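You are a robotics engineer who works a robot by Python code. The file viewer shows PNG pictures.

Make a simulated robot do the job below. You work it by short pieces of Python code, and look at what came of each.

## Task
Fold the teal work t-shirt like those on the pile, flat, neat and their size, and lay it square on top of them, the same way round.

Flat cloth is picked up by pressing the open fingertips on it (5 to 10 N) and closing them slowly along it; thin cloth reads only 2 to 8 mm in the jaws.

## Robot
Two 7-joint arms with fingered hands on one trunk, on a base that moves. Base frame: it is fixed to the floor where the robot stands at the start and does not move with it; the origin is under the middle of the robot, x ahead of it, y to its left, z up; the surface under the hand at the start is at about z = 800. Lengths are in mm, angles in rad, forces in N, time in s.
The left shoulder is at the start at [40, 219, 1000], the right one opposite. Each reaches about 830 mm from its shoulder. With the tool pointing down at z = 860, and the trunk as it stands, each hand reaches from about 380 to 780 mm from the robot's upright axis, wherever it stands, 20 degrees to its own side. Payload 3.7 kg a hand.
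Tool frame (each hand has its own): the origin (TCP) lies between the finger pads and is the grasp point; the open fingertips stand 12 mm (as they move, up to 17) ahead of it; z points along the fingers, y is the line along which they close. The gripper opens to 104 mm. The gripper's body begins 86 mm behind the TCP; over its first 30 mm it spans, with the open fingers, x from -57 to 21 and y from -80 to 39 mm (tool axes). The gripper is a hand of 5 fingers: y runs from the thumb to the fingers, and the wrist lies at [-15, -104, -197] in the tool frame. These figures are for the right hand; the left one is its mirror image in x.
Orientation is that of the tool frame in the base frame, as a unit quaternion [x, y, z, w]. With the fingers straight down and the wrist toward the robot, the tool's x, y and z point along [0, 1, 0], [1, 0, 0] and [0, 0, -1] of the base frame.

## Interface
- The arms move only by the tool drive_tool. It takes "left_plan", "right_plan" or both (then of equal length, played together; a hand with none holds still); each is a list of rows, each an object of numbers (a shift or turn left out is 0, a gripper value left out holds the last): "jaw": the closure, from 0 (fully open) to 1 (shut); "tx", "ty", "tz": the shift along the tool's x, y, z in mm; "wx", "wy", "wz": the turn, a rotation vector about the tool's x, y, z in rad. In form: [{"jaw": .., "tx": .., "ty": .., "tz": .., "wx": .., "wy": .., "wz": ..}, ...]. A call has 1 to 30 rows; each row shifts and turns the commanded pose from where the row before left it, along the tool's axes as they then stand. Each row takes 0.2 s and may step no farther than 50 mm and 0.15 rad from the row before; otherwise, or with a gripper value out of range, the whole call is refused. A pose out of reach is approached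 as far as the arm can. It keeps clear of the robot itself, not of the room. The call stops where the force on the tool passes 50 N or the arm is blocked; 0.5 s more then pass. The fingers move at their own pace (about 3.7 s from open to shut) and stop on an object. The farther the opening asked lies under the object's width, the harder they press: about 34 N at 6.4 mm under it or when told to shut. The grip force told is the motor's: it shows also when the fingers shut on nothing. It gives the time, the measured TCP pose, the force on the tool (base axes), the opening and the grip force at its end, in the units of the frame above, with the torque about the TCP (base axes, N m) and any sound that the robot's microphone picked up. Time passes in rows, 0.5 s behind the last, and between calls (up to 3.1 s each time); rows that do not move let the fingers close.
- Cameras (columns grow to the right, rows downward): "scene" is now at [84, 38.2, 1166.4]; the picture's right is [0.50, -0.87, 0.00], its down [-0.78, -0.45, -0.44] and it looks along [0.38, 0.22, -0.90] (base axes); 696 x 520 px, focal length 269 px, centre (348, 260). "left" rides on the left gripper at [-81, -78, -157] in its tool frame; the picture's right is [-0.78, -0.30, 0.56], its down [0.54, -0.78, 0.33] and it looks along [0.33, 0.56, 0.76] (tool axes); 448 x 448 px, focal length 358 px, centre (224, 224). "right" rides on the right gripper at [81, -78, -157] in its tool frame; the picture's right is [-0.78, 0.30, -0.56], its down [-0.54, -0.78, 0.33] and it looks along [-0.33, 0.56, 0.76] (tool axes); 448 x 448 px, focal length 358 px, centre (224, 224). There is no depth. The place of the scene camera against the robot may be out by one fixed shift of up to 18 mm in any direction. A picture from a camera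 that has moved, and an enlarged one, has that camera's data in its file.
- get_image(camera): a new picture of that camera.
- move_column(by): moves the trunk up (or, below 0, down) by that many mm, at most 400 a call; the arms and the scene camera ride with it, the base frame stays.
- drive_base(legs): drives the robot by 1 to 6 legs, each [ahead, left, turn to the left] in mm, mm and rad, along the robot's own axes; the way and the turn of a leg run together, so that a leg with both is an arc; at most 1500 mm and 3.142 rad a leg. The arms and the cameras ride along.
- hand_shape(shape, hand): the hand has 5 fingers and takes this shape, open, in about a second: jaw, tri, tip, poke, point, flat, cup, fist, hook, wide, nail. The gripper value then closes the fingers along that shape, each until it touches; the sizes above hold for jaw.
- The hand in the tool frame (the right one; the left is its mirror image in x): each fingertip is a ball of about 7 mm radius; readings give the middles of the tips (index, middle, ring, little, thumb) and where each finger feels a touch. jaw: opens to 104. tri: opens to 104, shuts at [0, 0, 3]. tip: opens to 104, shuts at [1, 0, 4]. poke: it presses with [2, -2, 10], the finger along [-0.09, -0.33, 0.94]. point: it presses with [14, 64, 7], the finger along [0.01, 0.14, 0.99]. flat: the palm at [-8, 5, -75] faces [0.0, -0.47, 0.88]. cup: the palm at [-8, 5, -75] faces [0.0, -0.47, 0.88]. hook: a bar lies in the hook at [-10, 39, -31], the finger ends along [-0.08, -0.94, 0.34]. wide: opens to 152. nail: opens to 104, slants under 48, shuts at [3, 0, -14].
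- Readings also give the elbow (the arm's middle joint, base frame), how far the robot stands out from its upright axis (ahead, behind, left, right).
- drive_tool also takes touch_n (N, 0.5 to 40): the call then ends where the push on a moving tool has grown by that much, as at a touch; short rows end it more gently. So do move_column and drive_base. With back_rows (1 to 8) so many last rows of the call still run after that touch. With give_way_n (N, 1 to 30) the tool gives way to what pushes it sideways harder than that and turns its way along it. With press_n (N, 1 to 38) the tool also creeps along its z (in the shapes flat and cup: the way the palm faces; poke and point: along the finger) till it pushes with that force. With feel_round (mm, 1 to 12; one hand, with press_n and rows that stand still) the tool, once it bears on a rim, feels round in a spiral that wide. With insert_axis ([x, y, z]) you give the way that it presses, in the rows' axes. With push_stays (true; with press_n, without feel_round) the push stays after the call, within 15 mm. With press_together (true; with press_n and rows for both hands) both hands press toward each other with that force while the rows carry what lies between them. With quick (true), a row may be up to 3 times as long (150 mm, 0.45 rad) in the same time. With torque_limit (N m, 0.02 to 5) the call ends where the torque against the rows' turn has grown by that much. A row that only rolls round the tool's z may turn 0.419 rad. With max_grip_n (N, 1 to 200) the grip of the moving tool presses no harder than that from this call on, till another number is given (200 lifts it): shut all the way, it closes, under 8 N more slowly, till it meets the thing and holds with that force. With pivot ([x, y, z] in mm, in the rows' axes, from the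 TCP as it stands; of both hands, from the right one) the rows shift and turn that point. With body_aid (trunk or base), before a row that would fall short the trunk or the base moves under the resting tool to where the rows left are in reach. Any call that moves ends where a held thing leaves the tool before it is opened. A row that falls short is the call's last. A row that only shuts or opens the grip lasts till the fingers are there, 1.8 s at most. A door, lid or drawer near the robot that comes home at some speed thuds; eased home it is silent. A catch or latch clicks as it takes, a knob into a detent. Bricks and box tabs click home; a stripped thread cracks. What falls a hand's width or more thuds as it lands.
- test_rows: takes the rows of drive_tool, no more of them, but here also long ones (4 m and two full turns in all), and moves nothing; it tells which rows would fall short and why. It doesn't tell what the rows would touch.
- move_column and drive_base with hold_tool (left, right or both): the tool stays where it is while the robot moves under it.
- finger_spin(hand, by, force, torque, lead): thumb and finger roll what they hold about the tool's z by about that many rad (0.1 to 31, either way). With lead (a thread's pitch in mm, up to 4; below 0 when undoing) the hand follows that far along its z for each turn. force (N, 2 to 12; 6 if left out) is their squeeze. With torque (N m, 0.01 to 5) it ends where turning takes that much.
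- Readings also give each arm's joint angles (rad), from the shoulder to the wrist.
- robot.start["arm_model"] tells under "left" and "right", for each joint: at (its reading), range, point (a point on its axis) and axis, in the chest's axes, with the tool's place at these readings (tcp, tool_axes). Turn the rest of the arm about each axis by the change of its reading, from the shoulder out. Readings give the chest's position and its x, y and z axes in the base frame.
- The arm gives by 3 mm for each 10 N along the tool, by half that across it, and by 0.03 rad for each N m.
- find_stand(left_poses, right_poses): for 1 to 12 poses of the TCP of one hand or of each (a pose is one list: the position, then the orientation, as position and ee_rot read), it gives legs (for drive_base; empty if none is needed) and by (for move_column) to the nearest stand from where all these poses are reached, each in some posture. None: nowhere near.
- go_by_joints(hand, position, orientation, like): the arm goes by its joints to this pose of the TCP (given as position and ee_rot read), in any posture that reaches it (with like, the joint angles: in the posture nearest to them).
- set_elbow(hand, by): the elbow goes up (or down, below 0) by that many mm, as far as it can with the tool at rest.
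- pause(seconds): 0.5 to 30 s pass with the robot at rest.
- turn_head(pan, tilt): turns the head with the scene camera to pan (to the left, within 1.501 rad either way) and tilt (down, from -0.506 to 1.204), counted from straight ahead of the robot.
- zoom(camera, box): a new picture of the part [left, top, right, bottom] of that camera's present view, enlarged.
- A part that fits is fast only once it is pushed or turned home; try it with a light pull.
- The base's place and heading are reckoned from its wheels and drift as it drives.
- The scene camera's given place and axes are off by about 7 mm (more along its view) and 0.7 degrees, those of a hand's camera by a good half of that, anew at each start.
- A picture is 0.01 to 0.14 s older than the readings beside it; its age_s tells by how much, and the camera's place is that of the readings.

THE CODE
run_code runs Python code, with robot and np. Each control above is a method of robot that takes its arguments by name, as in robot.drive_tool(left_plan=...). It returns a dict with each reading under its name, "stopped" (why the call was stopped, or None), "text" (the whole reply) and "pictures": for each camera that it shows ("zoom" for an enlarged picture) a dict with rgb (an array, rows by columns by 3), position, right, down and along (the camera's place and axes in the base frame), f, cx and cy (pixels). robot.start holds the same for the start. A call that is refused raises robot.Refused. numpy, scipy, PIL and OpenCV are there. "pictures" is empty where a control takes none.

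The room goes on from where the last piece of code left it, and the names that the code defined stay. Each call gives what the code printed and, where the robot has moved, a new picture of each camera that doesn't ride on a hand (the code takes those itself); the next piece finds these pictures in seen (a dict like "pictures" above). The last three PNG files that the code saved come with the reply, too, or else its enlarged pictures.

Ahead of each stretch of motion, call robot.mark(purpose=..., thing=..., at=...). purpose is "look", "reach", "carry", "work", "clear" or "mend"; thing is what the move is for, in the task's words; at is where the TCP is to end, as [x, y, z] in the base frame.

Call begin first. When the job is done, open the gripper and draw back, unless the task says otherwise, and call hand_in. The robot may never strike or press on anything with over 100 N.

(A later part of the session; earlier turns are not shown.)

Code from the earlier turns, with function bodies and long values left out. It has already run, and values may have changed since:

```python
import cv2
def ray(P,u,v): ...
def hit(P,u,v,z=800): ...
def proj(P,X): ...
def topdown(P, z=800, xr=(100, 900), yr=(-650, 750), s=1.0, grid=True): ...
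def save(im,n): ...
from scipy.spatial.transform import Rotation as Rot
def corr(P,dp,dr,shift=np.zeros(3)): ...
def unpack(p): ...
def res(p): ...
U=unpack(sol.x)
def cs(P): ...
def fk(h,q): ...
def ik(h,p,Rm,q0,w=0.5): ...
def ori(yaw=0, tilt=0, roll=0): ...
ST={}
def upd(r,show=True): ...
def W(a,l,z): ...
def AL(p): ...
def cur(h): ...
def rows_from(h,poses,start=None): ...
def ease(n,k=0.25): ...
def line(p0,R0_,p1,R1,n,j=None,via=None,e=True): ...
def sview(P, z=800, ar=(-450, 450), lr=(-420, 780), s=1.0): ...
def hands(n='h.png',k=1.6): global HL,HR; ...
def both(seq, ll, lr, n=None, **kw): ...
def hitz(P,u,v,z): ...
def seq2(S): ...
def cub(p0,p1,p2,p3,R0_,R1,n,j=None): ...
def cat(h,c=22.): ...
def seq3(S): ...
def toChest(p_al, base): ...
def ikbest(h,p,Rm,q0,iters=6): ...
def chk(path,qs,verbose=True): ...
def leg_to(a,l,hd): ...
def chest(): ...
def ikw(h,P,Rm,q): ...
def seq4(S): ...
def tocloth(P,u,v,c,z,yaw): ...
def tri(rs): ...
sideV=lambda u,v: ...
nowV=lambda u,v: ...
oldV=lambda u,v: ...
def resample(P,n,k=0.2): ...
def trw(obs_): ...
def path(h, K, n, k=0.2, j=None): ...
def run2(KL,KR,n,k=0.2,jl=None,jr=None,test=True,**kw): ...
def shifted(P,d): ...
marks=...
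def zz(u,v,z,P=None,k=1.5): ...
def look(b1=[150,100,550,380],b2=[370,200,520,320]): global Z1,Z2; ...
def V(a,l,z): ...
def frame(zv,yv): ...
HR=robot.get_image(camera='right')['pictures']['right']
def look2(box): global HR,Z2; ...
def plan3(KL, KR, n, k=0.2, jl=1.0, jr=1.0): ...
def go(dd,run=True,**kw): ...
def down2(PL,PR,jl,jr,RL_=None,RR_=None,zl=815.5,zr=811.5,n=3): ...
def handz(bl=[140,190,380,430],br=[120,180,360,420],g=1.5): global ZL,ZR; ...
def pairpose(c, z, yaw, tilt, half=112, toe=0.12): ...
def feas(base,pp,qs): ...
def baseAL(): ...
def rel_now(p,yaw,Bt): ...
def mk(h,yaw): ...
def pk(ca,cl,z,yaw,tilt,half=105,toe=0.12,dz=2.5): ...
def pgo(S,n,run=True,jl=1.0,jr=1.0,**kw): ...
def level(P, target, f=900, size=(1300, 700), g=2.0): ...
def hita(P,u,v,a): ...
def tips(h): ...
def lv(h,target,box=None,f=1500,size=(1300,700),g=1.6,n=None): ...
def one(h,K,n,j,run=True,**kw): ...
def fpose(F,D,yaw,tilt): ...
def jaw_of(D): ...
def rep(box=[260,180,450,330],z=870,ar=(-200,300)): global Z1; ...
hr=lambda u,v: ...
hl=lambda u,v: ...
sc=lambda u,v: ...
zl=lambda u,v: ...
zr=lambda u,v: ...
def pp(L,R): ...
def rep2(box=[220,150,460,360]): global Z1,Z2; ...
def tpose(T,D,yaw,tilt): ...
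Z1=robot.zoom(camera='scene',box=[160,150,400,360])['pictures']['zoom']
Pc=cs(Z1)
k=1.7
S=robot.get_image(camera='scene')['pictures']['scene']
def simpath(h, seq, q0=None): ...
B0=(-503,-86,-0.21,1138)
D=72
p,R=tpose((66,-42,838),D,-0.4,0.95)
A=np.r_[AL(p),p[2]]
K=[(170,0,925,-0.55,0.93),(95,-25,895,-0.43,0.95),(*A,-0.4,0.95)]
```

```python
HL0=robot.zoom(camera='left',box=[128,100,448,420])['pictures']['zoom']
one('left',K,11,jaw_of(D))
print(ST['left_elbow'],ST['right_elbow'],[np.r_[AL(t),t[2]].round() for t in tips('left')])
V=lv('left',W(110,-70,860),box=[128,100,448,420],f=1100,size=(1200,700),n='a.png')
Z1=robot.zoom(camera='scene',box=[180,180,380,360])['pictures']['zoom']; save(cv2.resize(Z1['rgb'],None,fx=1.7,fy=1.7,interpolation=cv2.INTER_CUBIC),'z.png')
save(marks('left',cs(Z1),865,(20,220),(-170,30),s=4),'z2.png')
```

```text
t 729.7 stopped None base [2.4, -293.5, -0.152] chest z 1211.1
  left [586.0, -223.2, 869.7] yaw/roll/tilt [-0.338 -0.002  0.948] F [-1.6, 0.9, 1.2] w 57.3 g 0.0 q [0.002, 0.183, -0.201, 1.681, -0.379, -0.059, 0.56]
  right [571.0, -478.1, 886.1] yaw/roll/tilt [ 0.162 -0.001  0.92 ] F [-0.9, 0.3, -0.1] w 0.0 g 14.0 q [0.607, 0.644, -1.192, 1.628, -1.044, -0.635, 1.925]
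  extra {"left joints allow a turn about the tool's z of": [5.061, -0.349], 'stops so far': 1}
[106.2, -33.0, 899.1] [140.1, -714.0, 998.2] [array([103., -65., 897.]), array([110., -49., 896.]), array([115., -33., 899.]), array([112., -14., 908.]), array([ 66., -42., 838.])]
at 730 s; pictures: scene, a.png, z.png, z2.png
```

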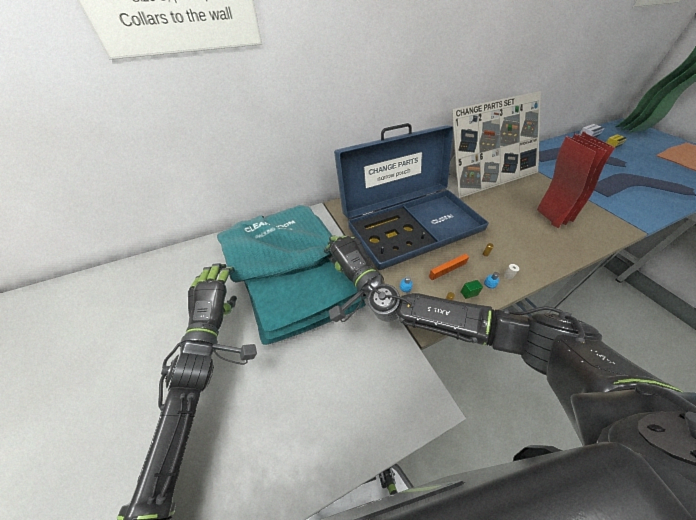

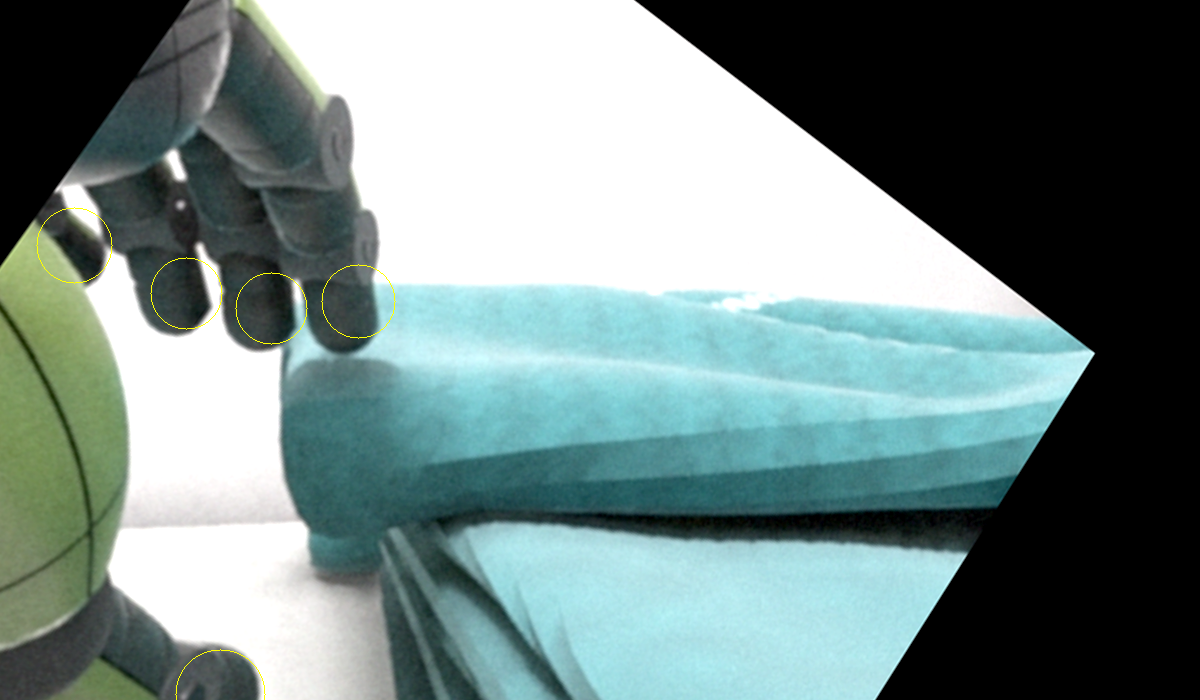

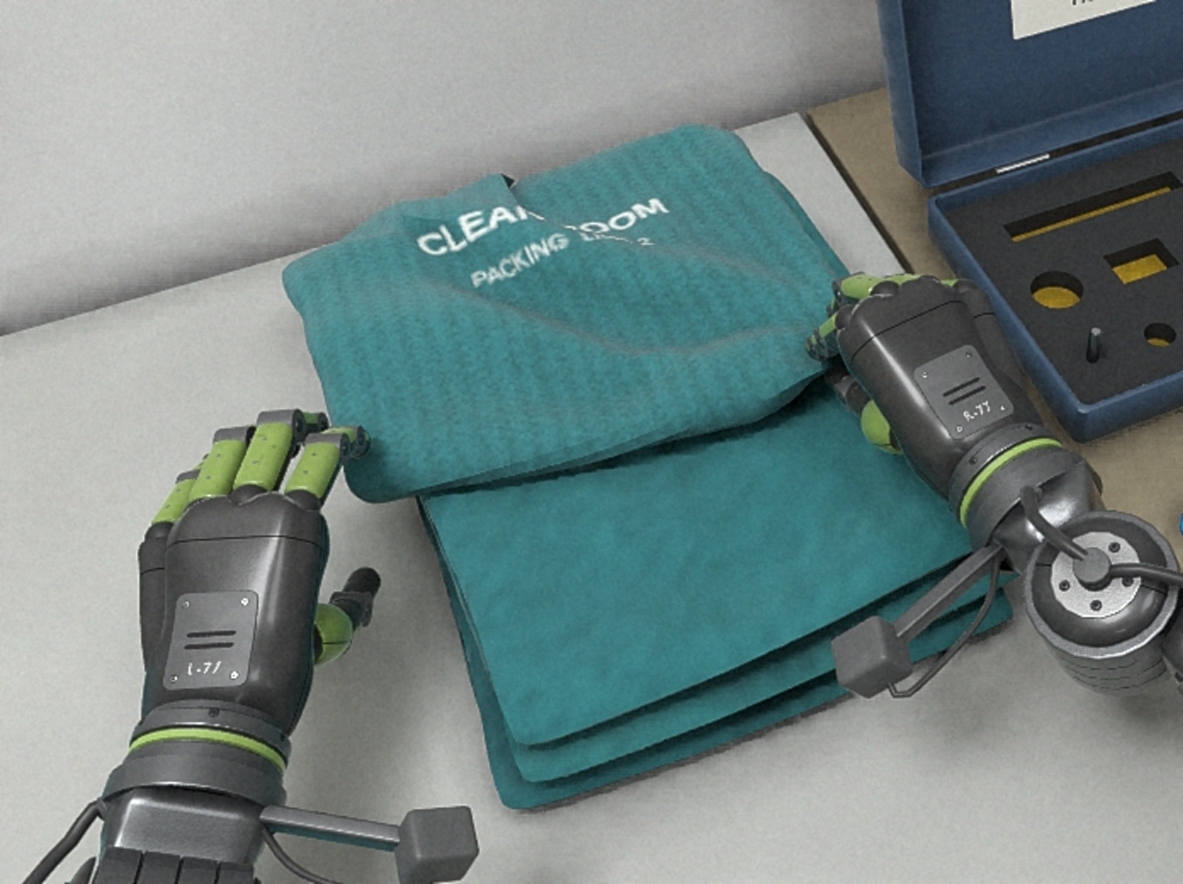

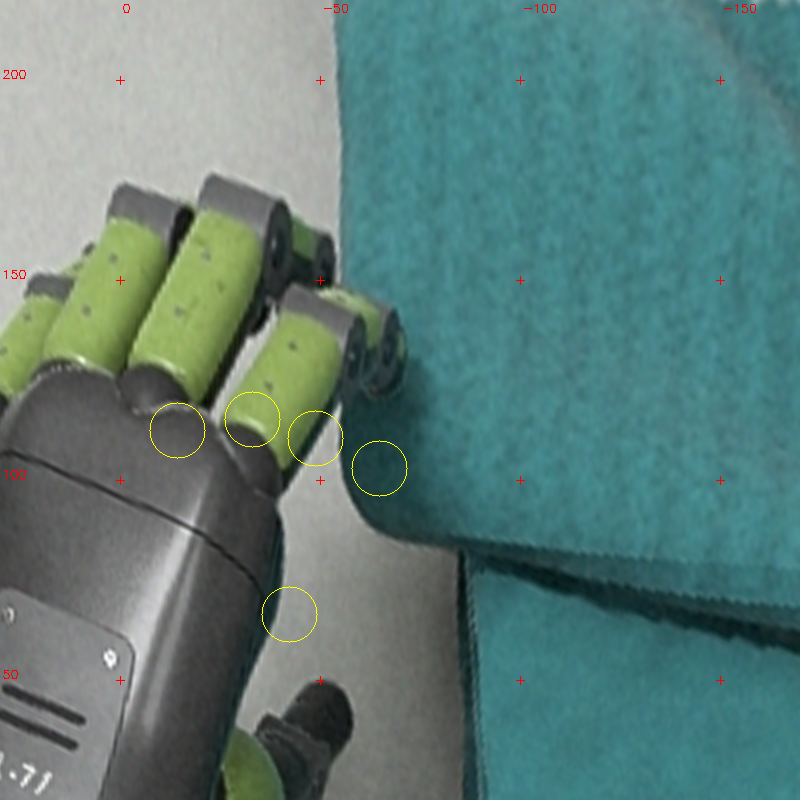

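```python
for a in (90,100,110):
    print(a,[hita(V,u,v,a) for u,v in [(340,360),(340,535),(282,430),(385,535),(470,530),(435,522)]])
print(V['position'],AL(V['position']))
Pc=cs(Z1)
print(trw([(V,300,500),(Pc,362/1.7,497/1.7)]))
print(trw([(V,475,528),(Pc,430/1.7,497/1.7)]))
for z in (803,818,835,855): print(z,hitz(Pc,418/1.7,502/1.7,z),hitz(V,390,640,z))
```

```text
90 [array([ 90., -61., 887.]), array([ 90., -61., 856.]), array([ 90., -51., 875.]), array([ 90., -69., 856.]), array([ 90., -84., 856.]), array([ 90., -77., 858.])]
100 [array([100., -61., 887.]), array([100., -61., 854.]), array([100., -51., 874.]), array([100., -69., 854.]), array([100., -85., 854.]), array([100., -78., 856.])]
110 [array([110., -61., 886.]), array([110., -61., 852.]), array([110., -51., 873.]), array([110., -70., 852.]), array([110., -86., 852.]), array([110., -79., 854.])]
[ 395.5 -242.3  899.2] [-107.856  -57.696]
(array([ 98., -57., 861.]), [3, 3])
(array([ 87., -87., 856.]), [3, 3])
803 [132. -79. 803.] [197. -76. 803.]
818 [119. -80. 818.] [150. -73. 818.]
835 [104. -82. 835.] [ 96. -70. 835.]
855 [ 87. -84. 855.] [ 32. -66. 855.]
at 730 s; pictures: none, as the robot has not moved
```

```python
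p,R=tpose((104,-63,840),D,-0.4,0.95); A=np.r_[AL(p),p[2]]; print(A)
r=one('left',[(*A,-0.4,0.95)],5,jaw_of(D),touch_n=4)
print([np.r_[AL(t),t[2]].round() for t in tips('left')])
V=lv('left',W(115,-70,862),box=[128,100,448,420],f=1100,size=(1200,700),g=1.3,n='a.png')
```

```text
[121.04  -70.204 871.028]
t 731.8 stopped None base [2.4, -293.4, -0.152] chest z 1211.1
  left [624.3, -241.4, 871.1] yaw/roll/tilt [-0.338 -0.002  0.948] F [-1.6, 0.7, 1.2] w 57.3 g 0.1 q [0.131, 0.143, -0.218, 1.541, -0.38, -0.051, 0.548]
  right [571.0, -478.2, 886.1] yaw/roll/tilt [ 0.162 -0.001  0.92 ] F [-0.9, 0.5, -0.2] w 0.0 g 13.7 q [0.607, 0.644, -1.192, 1.628, -1.044, -0.635, 1.923]
  extra {"left joints allow a turn about the tool's z of": [5.236, -0.349], 'stops so far': 1}
[array([140., -85., 899.]), array([148., -69., 898.]), array([152., -54., 900.]), array([149., -35., 909.]), array([104., -63., 839.])]
at 732 s; pictures: scene, a.png
```

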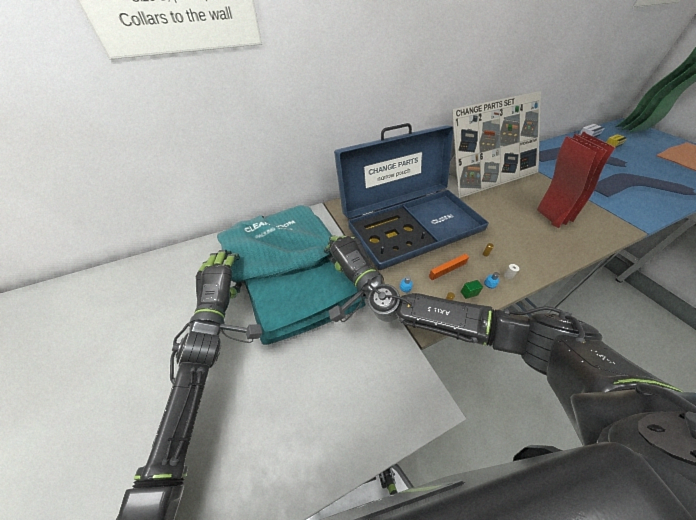

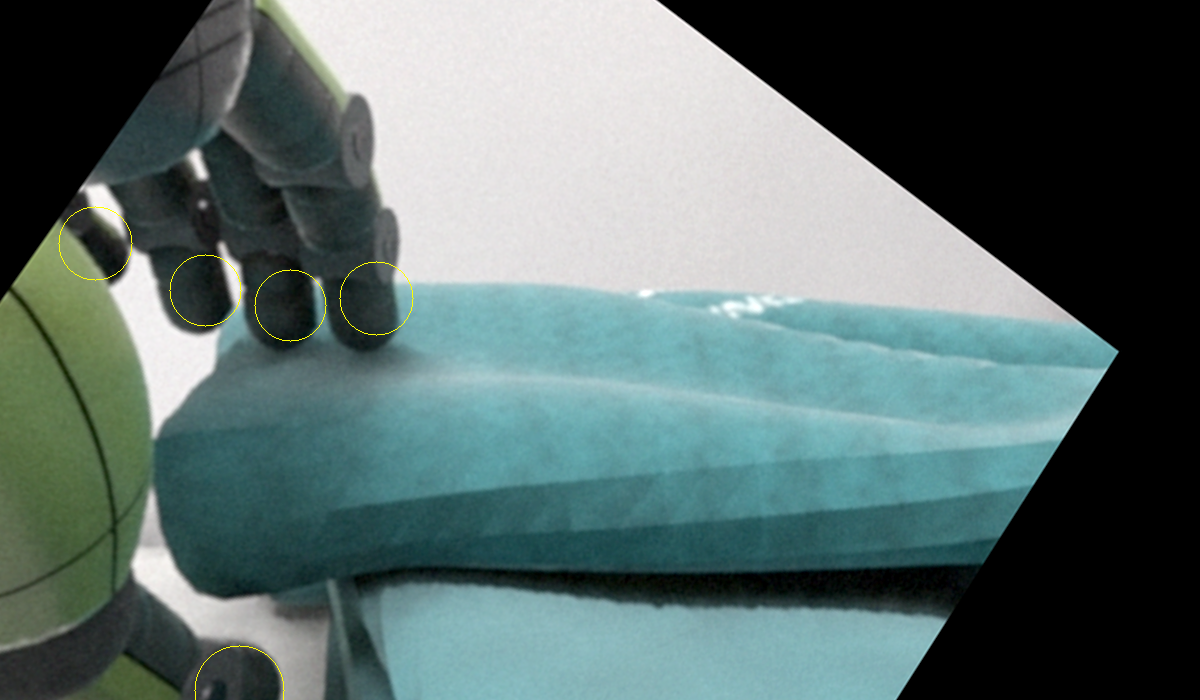

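```python
js=np.r_[np.linspace(jaw_of(D),1,9)[1:],[1,1,1]]
r=one('left',[(121,-71,872,-0.4,0.95)],11,js,max_grip_n=14)
print([np.r_[AL(t),t[2]].round() for t in tips('left')],r['text'][-400:])
V=lv('left',W(115,-70,865),box=[128,100,448,420],f=1100,size=(1200,700),g=1.3,n='a.png')
V2=lv('right',W(60,-295,880),box=[0,100,320,420],f=1100,size=(1200,700),g=1.3,n='b.png')
```

```text
t 736.0 stopped None base [2.4, -293.4, -0.152] chest z 1211.1
  left [624.7, -242.2, 871.7] yaw/roll/tilt [-0.346 -0.003  0.956] F [-1.2, 1.0, 2.5] w 10.1 g 13.5 q [0.134, 0.147, -0.22, 1.534, -0.377, -0.035, 0.55]
  right [570.9, -478.1, 886.2] yaw/roll/tilt [ 0.162 -0.001  0.92 ] F [-0.9, 0.3, -0.1] w 0.0 g 14.3 q [0.607, 0.644, -1.192, 1.628, -1.044, -0.635, 1.923]
  extra {"left joints allow a turn about the tool's z of": [5.236, -0.349], 'stops so far': 1}
[array([129., -81., 881.]), array([134., -64., 880.]), array([137., -49., 877.]), array([134., -31., 886.]), array([117., -72., 866.])] t_elbow: [140.1, -714.0, 998.2]
left joints allow a turn about the tool's z of: [5.236, -0.349]
trunk travel left (down, up): [-449.0, 22.0]
robot x, y, heading: [2.4, -293.4, -0.152]
stands out: [630.0, 310.0, 320.0, 470.0]
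chest position: [6.9, -294.3, 1211.1]
chest axes: [[0.9885, -0.1515, -0.0018], [0.1515, 0.9885, 0.0003], [0.0017, -0.0006, 1.0]]
head pan, tilt: [-0.251, 0.85]
stops so far: 1
at 736 s; pictures: scene, a.png, b.png
```

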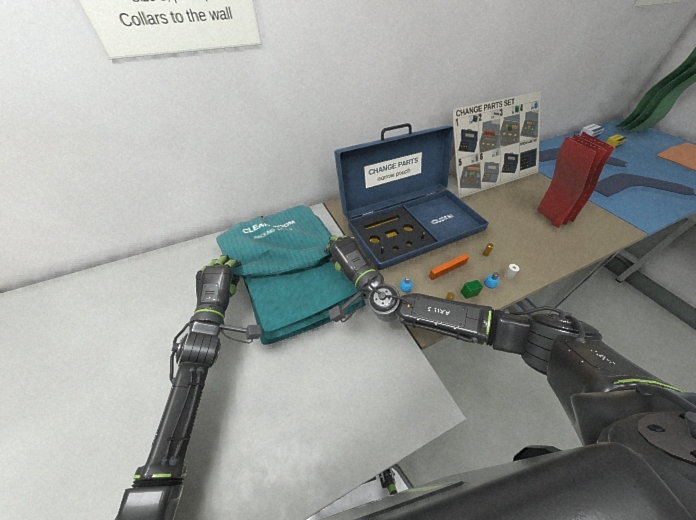

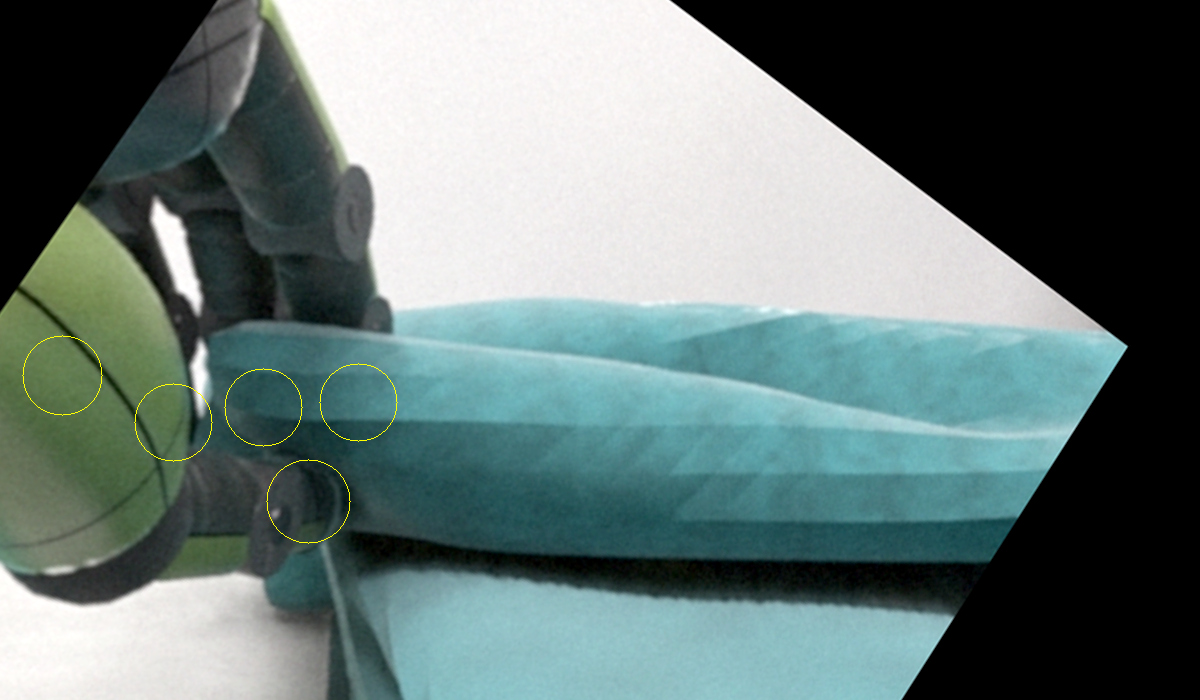

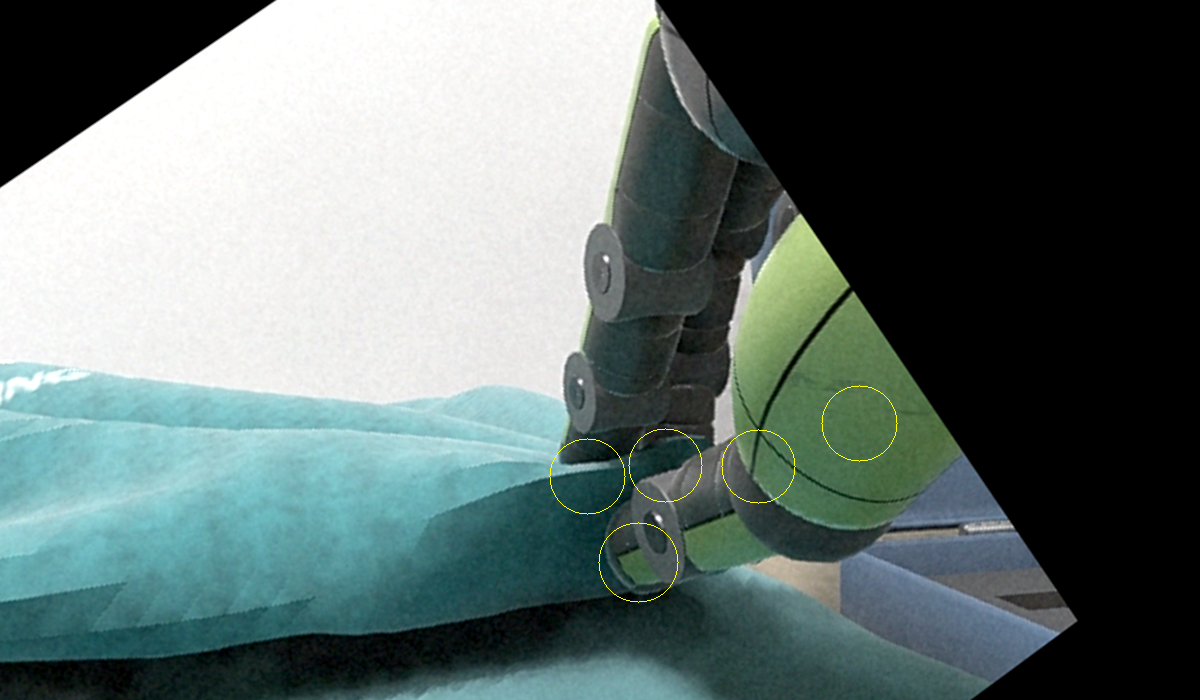

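```python
robot.mark(purpose='carry',thing='folded teal t-shirt, square onto the pile',at=[float(x) for x in W(-34,-98,880)])
dd=plan3([(100,-75,883,-0.39,0.95),(35,-89,885,-0.33,0.95)],[(46,-308,886,0.1,0.92),(12,-328,884,0.12,0.92)],14)
go(dd)
print(ST['left_elbow'],ST['right_elbow'])
rep2([180,180,380,360])
```

```text
t 739.9 stopped None base [2.4, -293.5, -0.152] chest z 1212.3
  left [539.9, -266.4, 884.5] yaw/roll/tilt [-0.271  0.008  0.947] F [-1.0, 1.0, 1.1] w 9.9 g 13.6 q [-0.131, -0.031, -0.199, 1.829, -0.592, -0.129, 0.522]
  right [531.4, -505.2, 884.5] yaw/roll/tilt [0.181 0.002 0.919] F [-0.3, 0.7, 0.2] w 0.0 g 13.9 q [0.52, 0.773, -1.166, 1.744, -1.122, -0.628, 2.002]
  extra {"left joints allow a turn about the tool's z of": [2.269, 0.0], "right joints allow a turn about the tool's z of": [2.967, -2.094], 'stops so far': 1}
[54.0, -93.8, 895.9] [104.0, -742.0, 1009.1]
at 740 s; pictures: scene, h.png, z.png, z2.png
```

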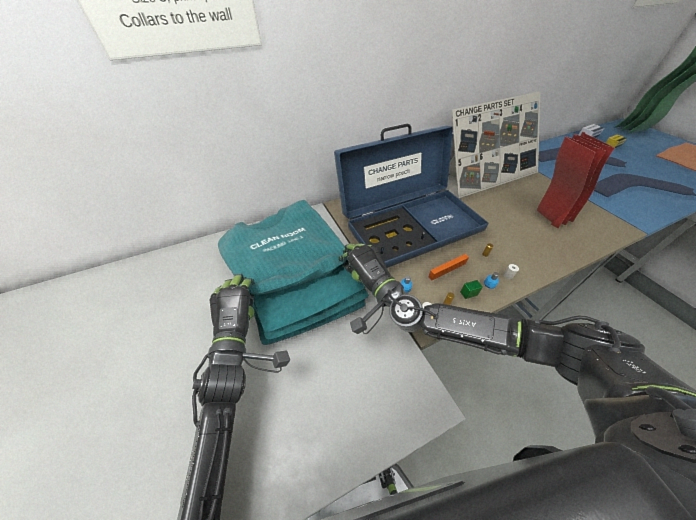

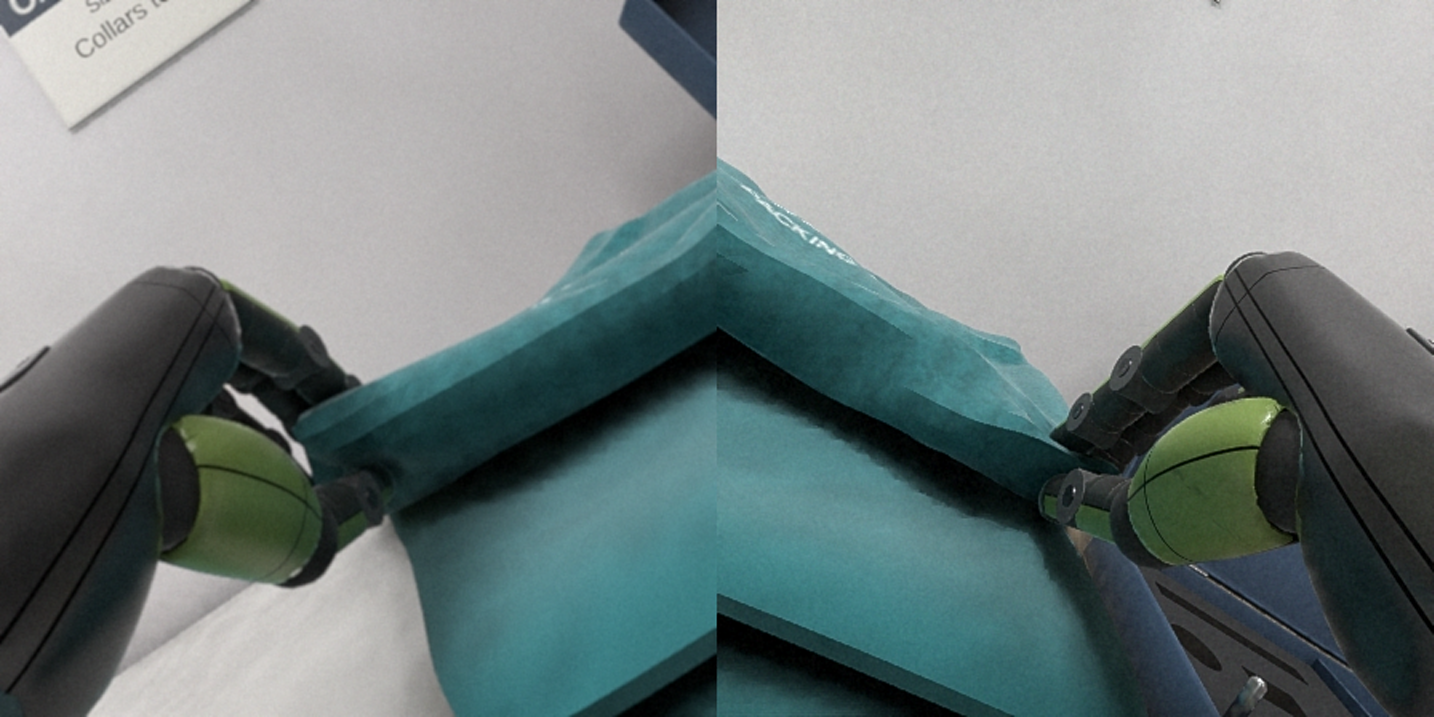

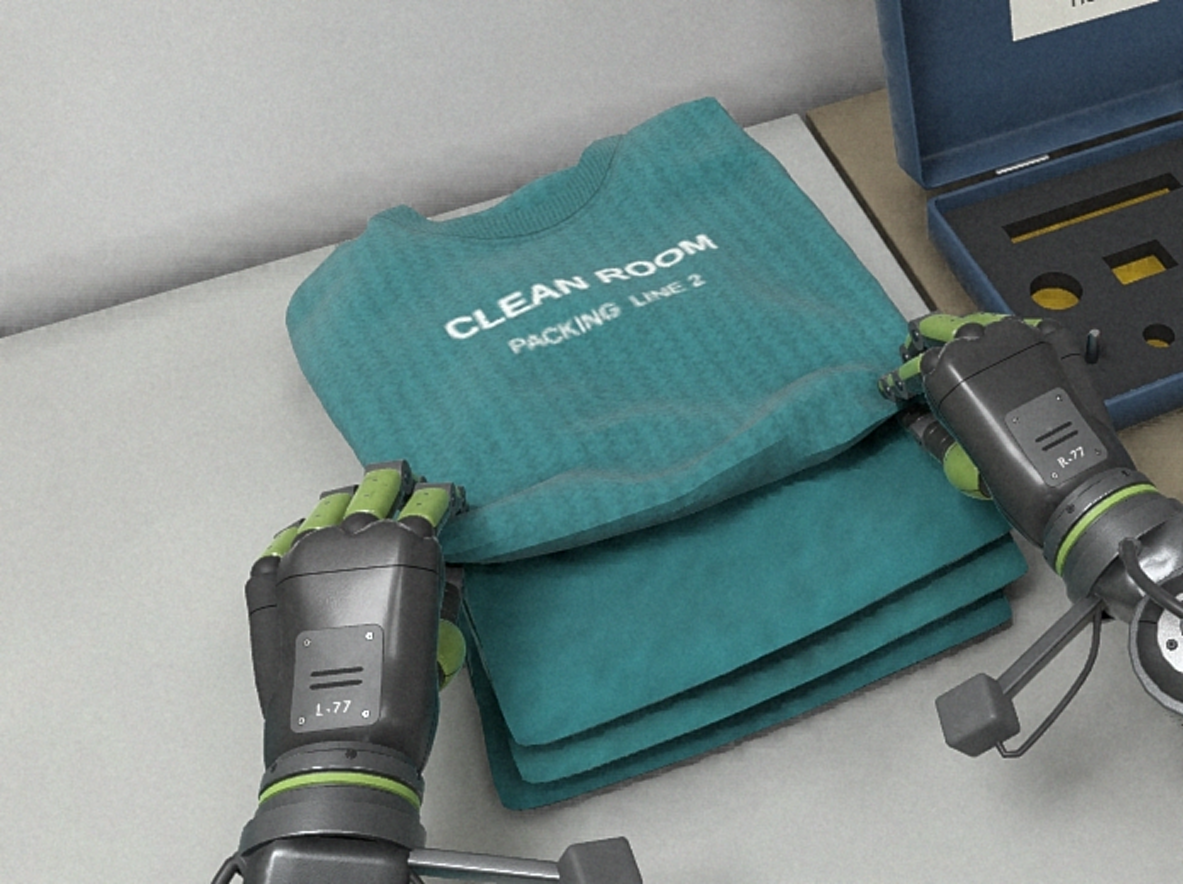

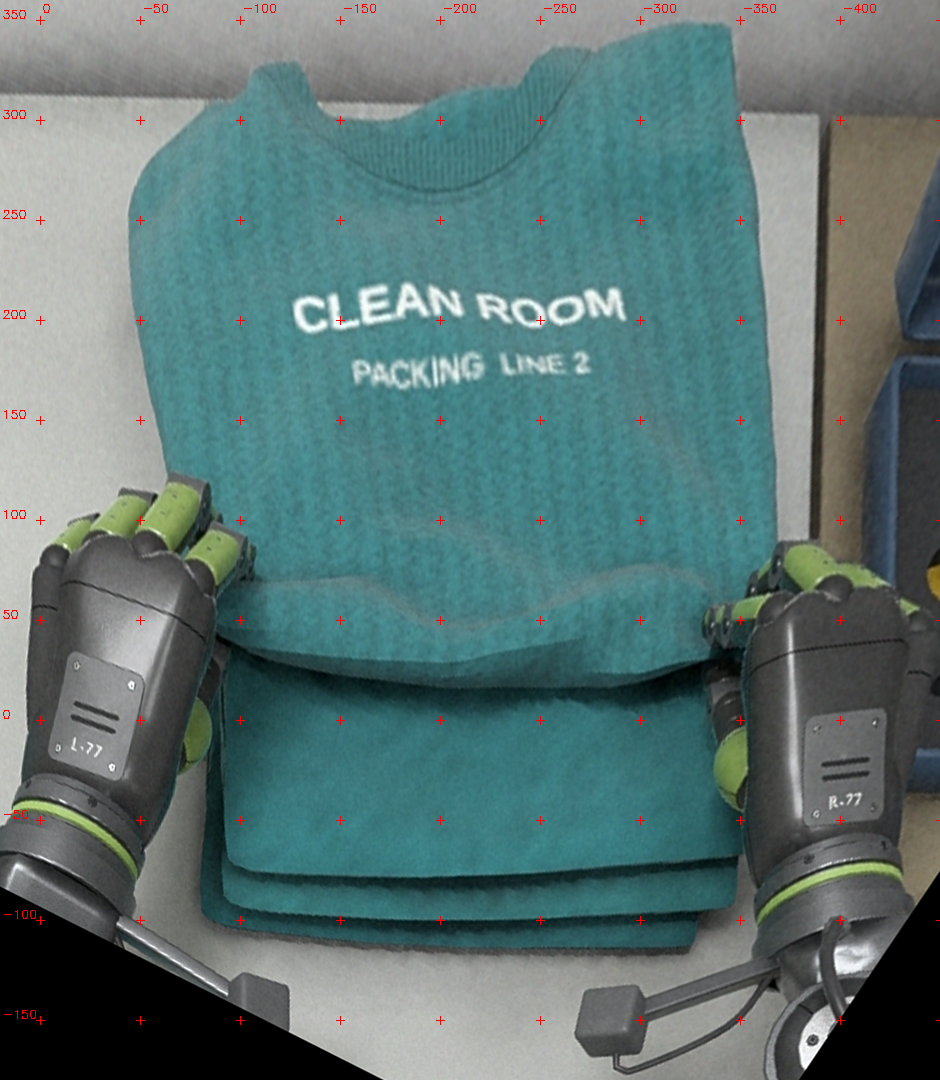

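```python
Pc=cs(Z1); k=1.7
print('cam',AL(Pc['position']),Pc['position'][2])
for nm,(u,v,z) in dict(botNL=(503,808,803),botNR=(1012,624,803),midNL=(519,783,826),midNR=(1027,577,826),topNL=(512,745,848),topNR=(1012,533,848)).items():
    print(nm,hitz(Pc,u/k,v/k,z))
VL=lv('left',W(150,-190,880),box=[190,60,448,318],f=1400,size=(1300,600),g=1.2,n='a.png')
VR=lv('right',W(150,-250,880),box=[0,60,258,318],f=1400,size=(1300,600),g=1.2,n='b.png')
dd=plan3([(15,-116,885,-0.33,0.95),(-12,-121,884,-0.33,0.95),(-26,-102,883,-0.33,0.95)],[(-8,-356,884,0.12,0.92),(-36,-361,883,0.12,0.92),(-50,-342,882,0.12,0.92)],16)
go(dd,run=False)
```

```text
cam [-398.971 -136.595] 1407.0841813186505
botNL [-68. -75. 803.]
botNR [ -89. -341.  803.]
midNL [-72. -87. 826.]
midNR [ -80. -354.  826.]
topNL [-65. -91. 848.]
topNR [ -65. -353.  848.]
max step 7.0 0.002 every row is in reach
at 740 s; pictures: scene, a.png, b.png
```

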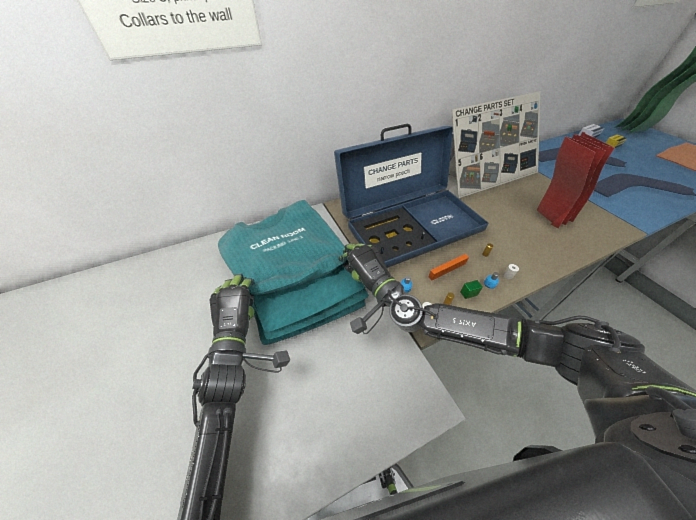

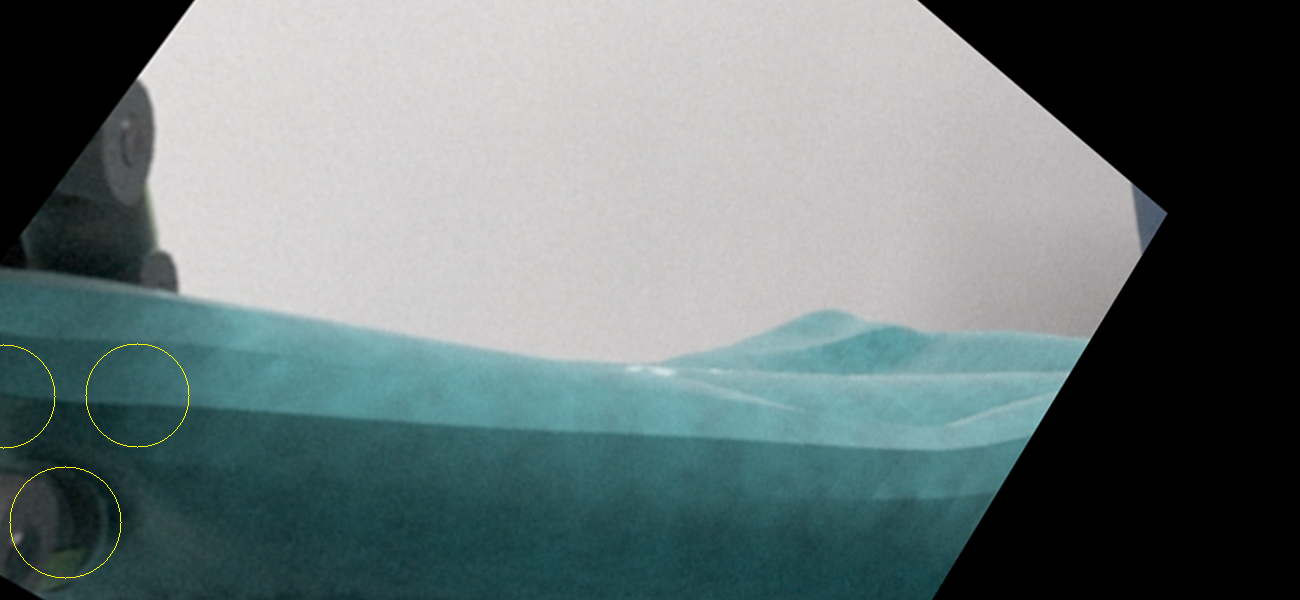

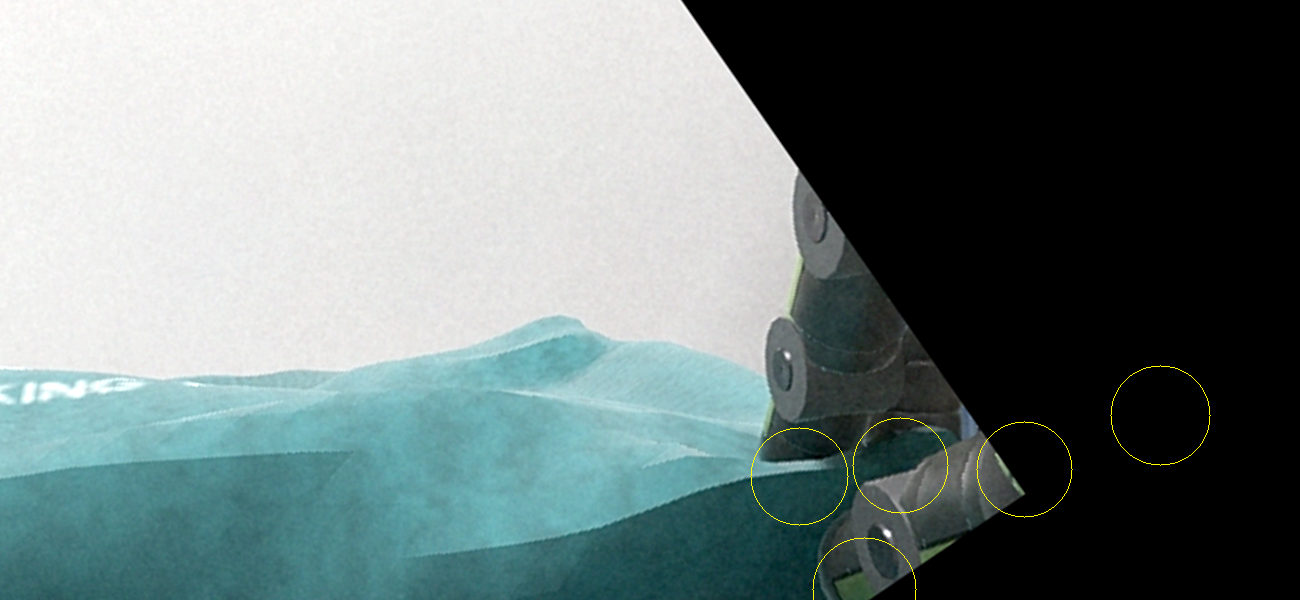

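```python
print(trw([(VL,830,310),(VR,562,316)]),trw([(VL,830,310),(VR,562,316),(Pc,590/k,147/k)]))
go(dd)
print(ST['left_elbow'],ST['right_elbow'])
rep2([180,180,380,360])
```

```text
(array([ 319., -325.,  890.]), [1, 1]) (array([ 266., -286.,  895.]), [13, 32, 45])
t 743.5 stopped None base [2.4, -293.5, -0.152] chest z 1212.3
  left [480.0, -281.8, 883.0] yaw/roll/tilt [-0.271 -0.005  0.955] F [-0.8, 0.5, 1.2] w 9.9 g 13.7 q [-0.295, -0.028, -0.293, 1.943, -1.26, -0.157, 1.147]
  right [469.3, -521.9, 882.6] yaw/roll/tilt [0.179 0.003 0.919] F [-0.7, 0.0, 0.4] w 0.0 g 14.0 q [0.389, 0.918, -1.164, 1.911, -1.211, -0.707, 2.058]
  extra {"left joints allow a turn about the tool's z of": [5.236, 0.0], "right joints allow a turn about the tool's z of": [3.142, -1.92], 'stops so far': 1}
[1.9, -86.0, 904.0] [60.1, -768.2, 1024.0]
at 744 s; pictures: scene, h.png, z.png, z2.png
```

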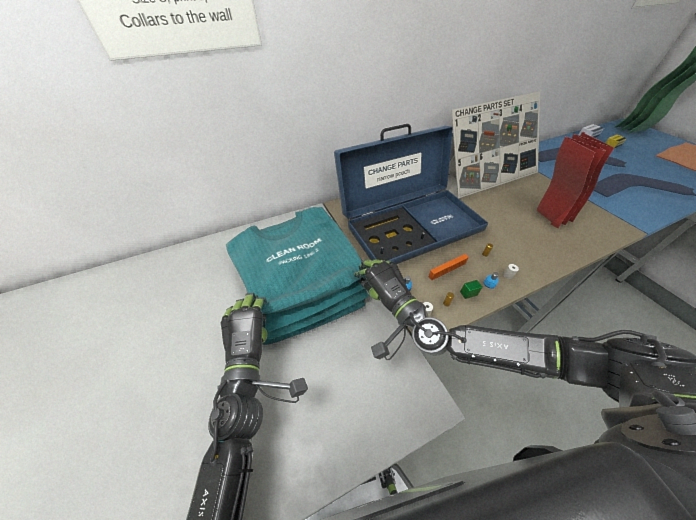

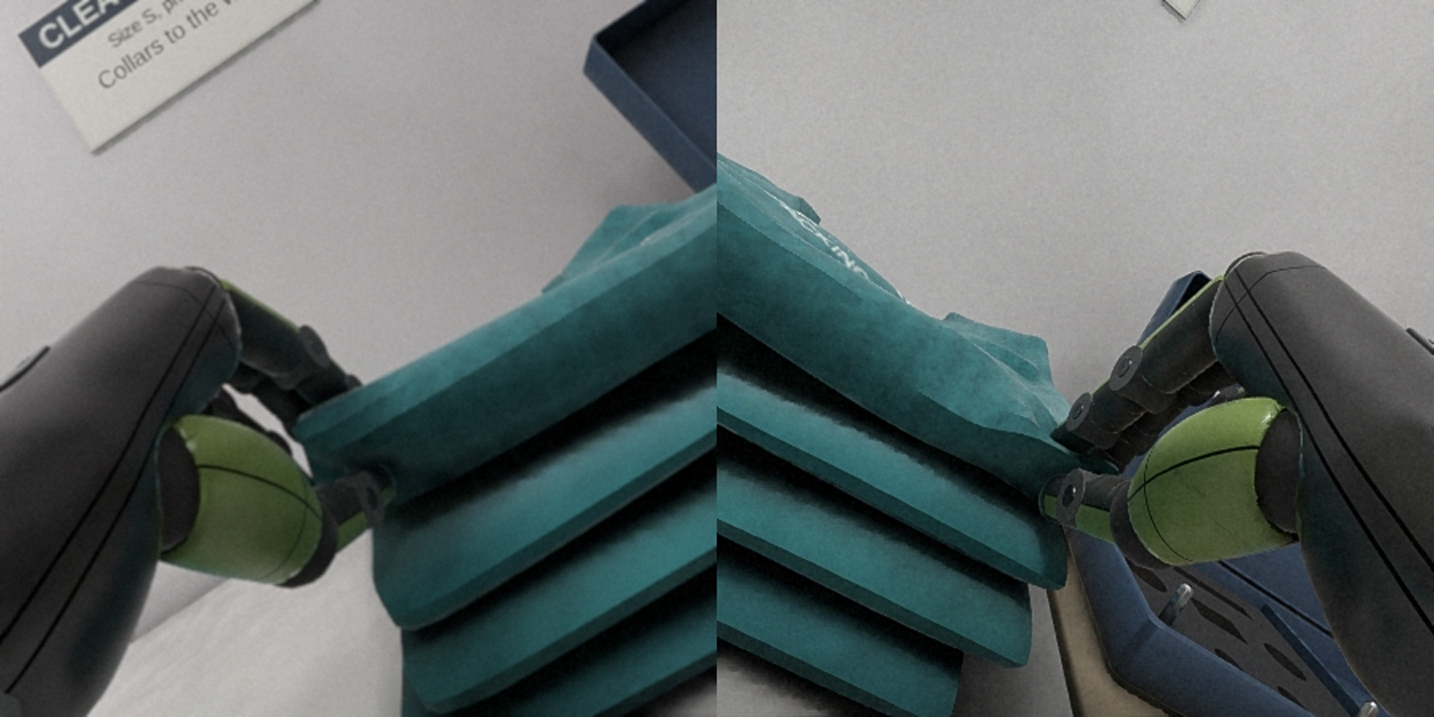

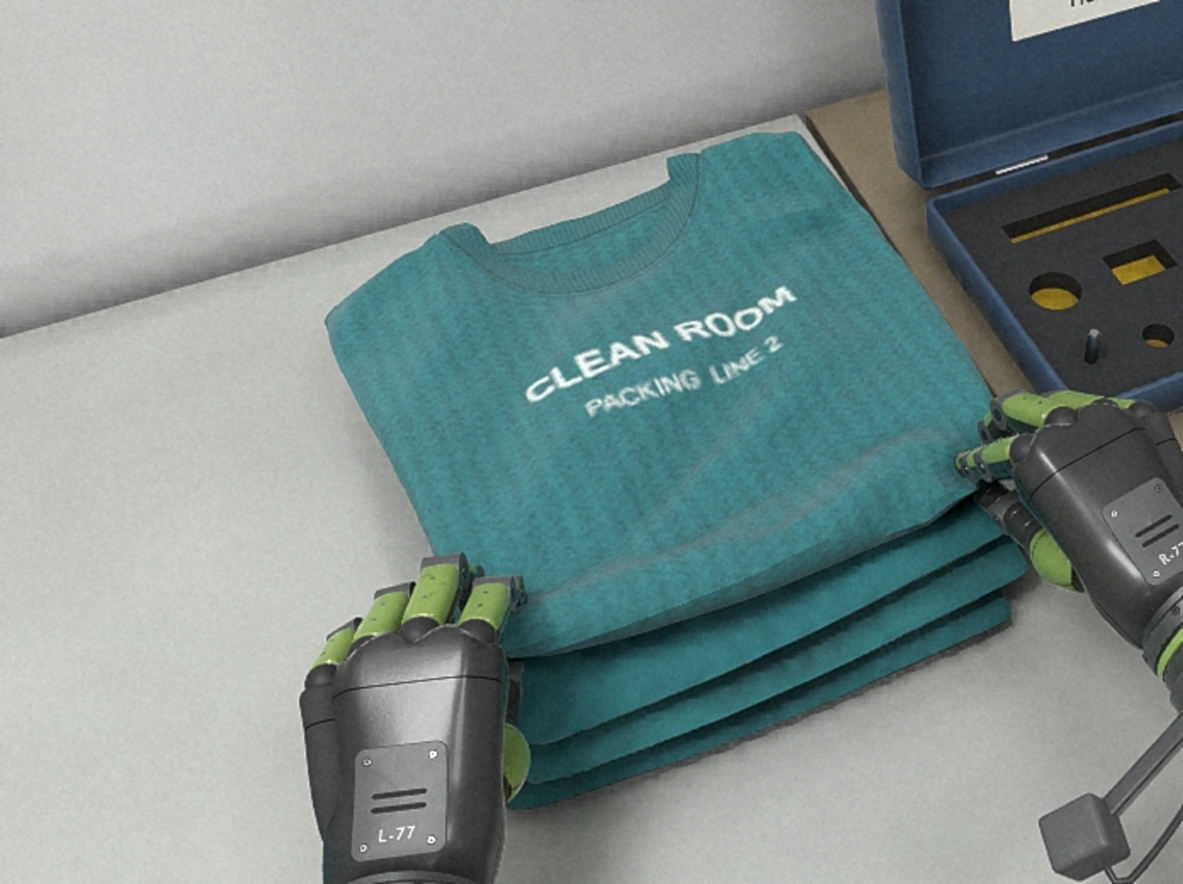

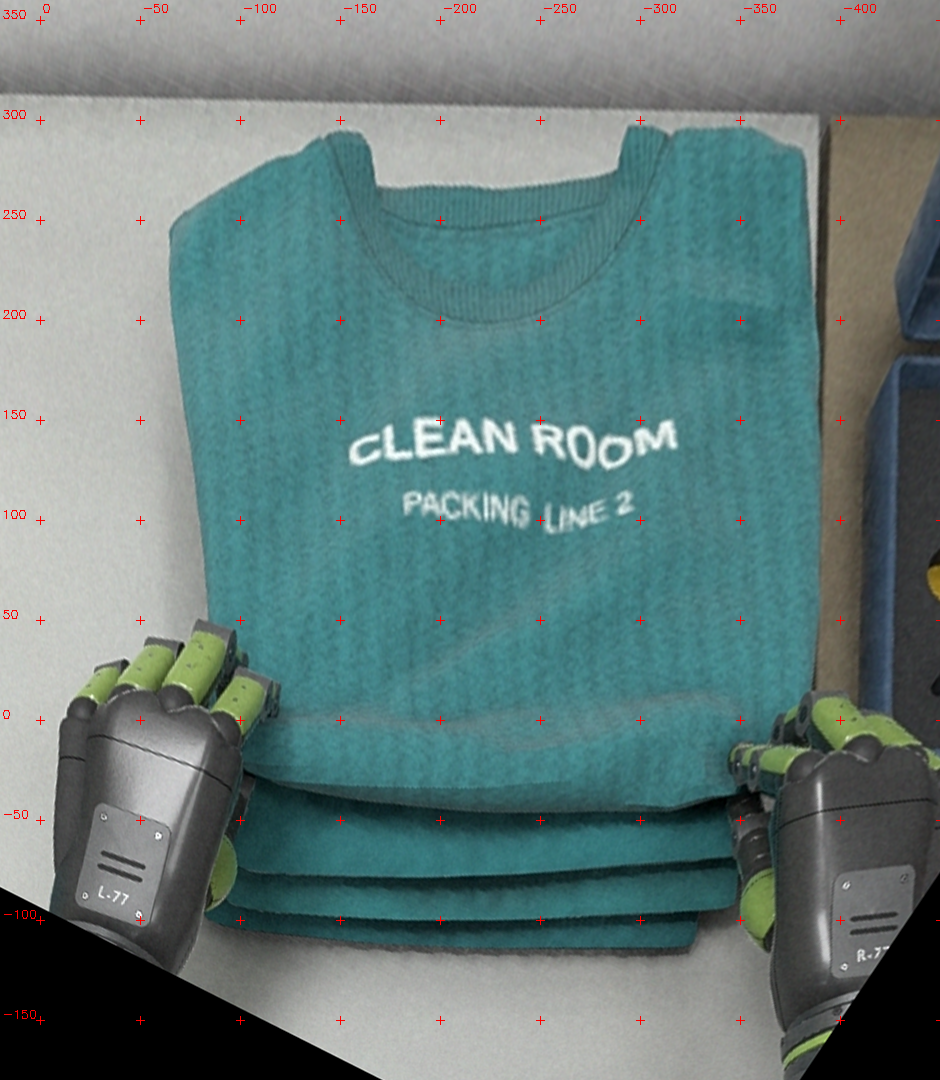

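```python
Pc=cs(Z1); k=1.7
HRc=corr(HR,U['rp'],U['rr']); HLc=corr(HL,U['lp'],U['lr'])
hr=lambda u,v:(HRc,(u-717)/1.6,v/1.6); hl=lambda u,v:(HLc,u/1.6,v/1.6); sc=lambda u,v:(Pc,u/k,v/k)
print('neckR',trw([hr(950,313),sc(669,156)]))
print('shR',trw([hr(1045,339),sc(800,134)]))
print('neckL',trw([hr(820,215),sc(478,225)]),trw([hr(803,197),sc(445,228)]))
print('topNR',trw([hr(1063,587),sc(1012,533)]))
print('midNR',trw([hr(1026,666),sc(1027,577)]))
print('topNL',trw([hl(398,626),sc(512,745)]))
def edge3(A,B):
    # A: scene points on an edge; B: hand camera polyline of the same edge
    out=[]
    for u,v in A:
        best=None
        for (p0,p1) in zip(B[:-1],B[1:]):
            for s in np.linspace(0,1,40):
                X,e=trw([sc(u,v),(p0[0],p0[1]+(p1[1]-p0[1])*s,p0[2]+(p1[2]-p0[2])*s)])
                if best is None or sum(e)<best[1]: best=(X,sum(e))
        out.append(best)
    return out
VL=lv('left',W(-50,-150,870),box=[190,130,448,388],f=1200,size=(1300,700),g=1.5,n='a.png')
VR=lv('right',W(-50,-300,870),box=[0,130,258,388],f=1200,size=(1300,700),g=1.5,n='b.png')
```

```text
neckR (array([ 264., -281.,  880.]), [7, 7])
shR (array([ 215., -352.,  908.]), [6, 6])
neckL (array([ 242., -159.,  888.]), [6, 6]) (array([ 244., -141.,  892.]), [6, 6])
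topNR (array([ -68., -352.,  853.]), [1, 1])
midNR (array([ -84., -351.,  834.]), [1, 1])
topNL (array([-65., -92., 849.]), [1, 1])
at 744 s; pictures: a.png, b.png
```

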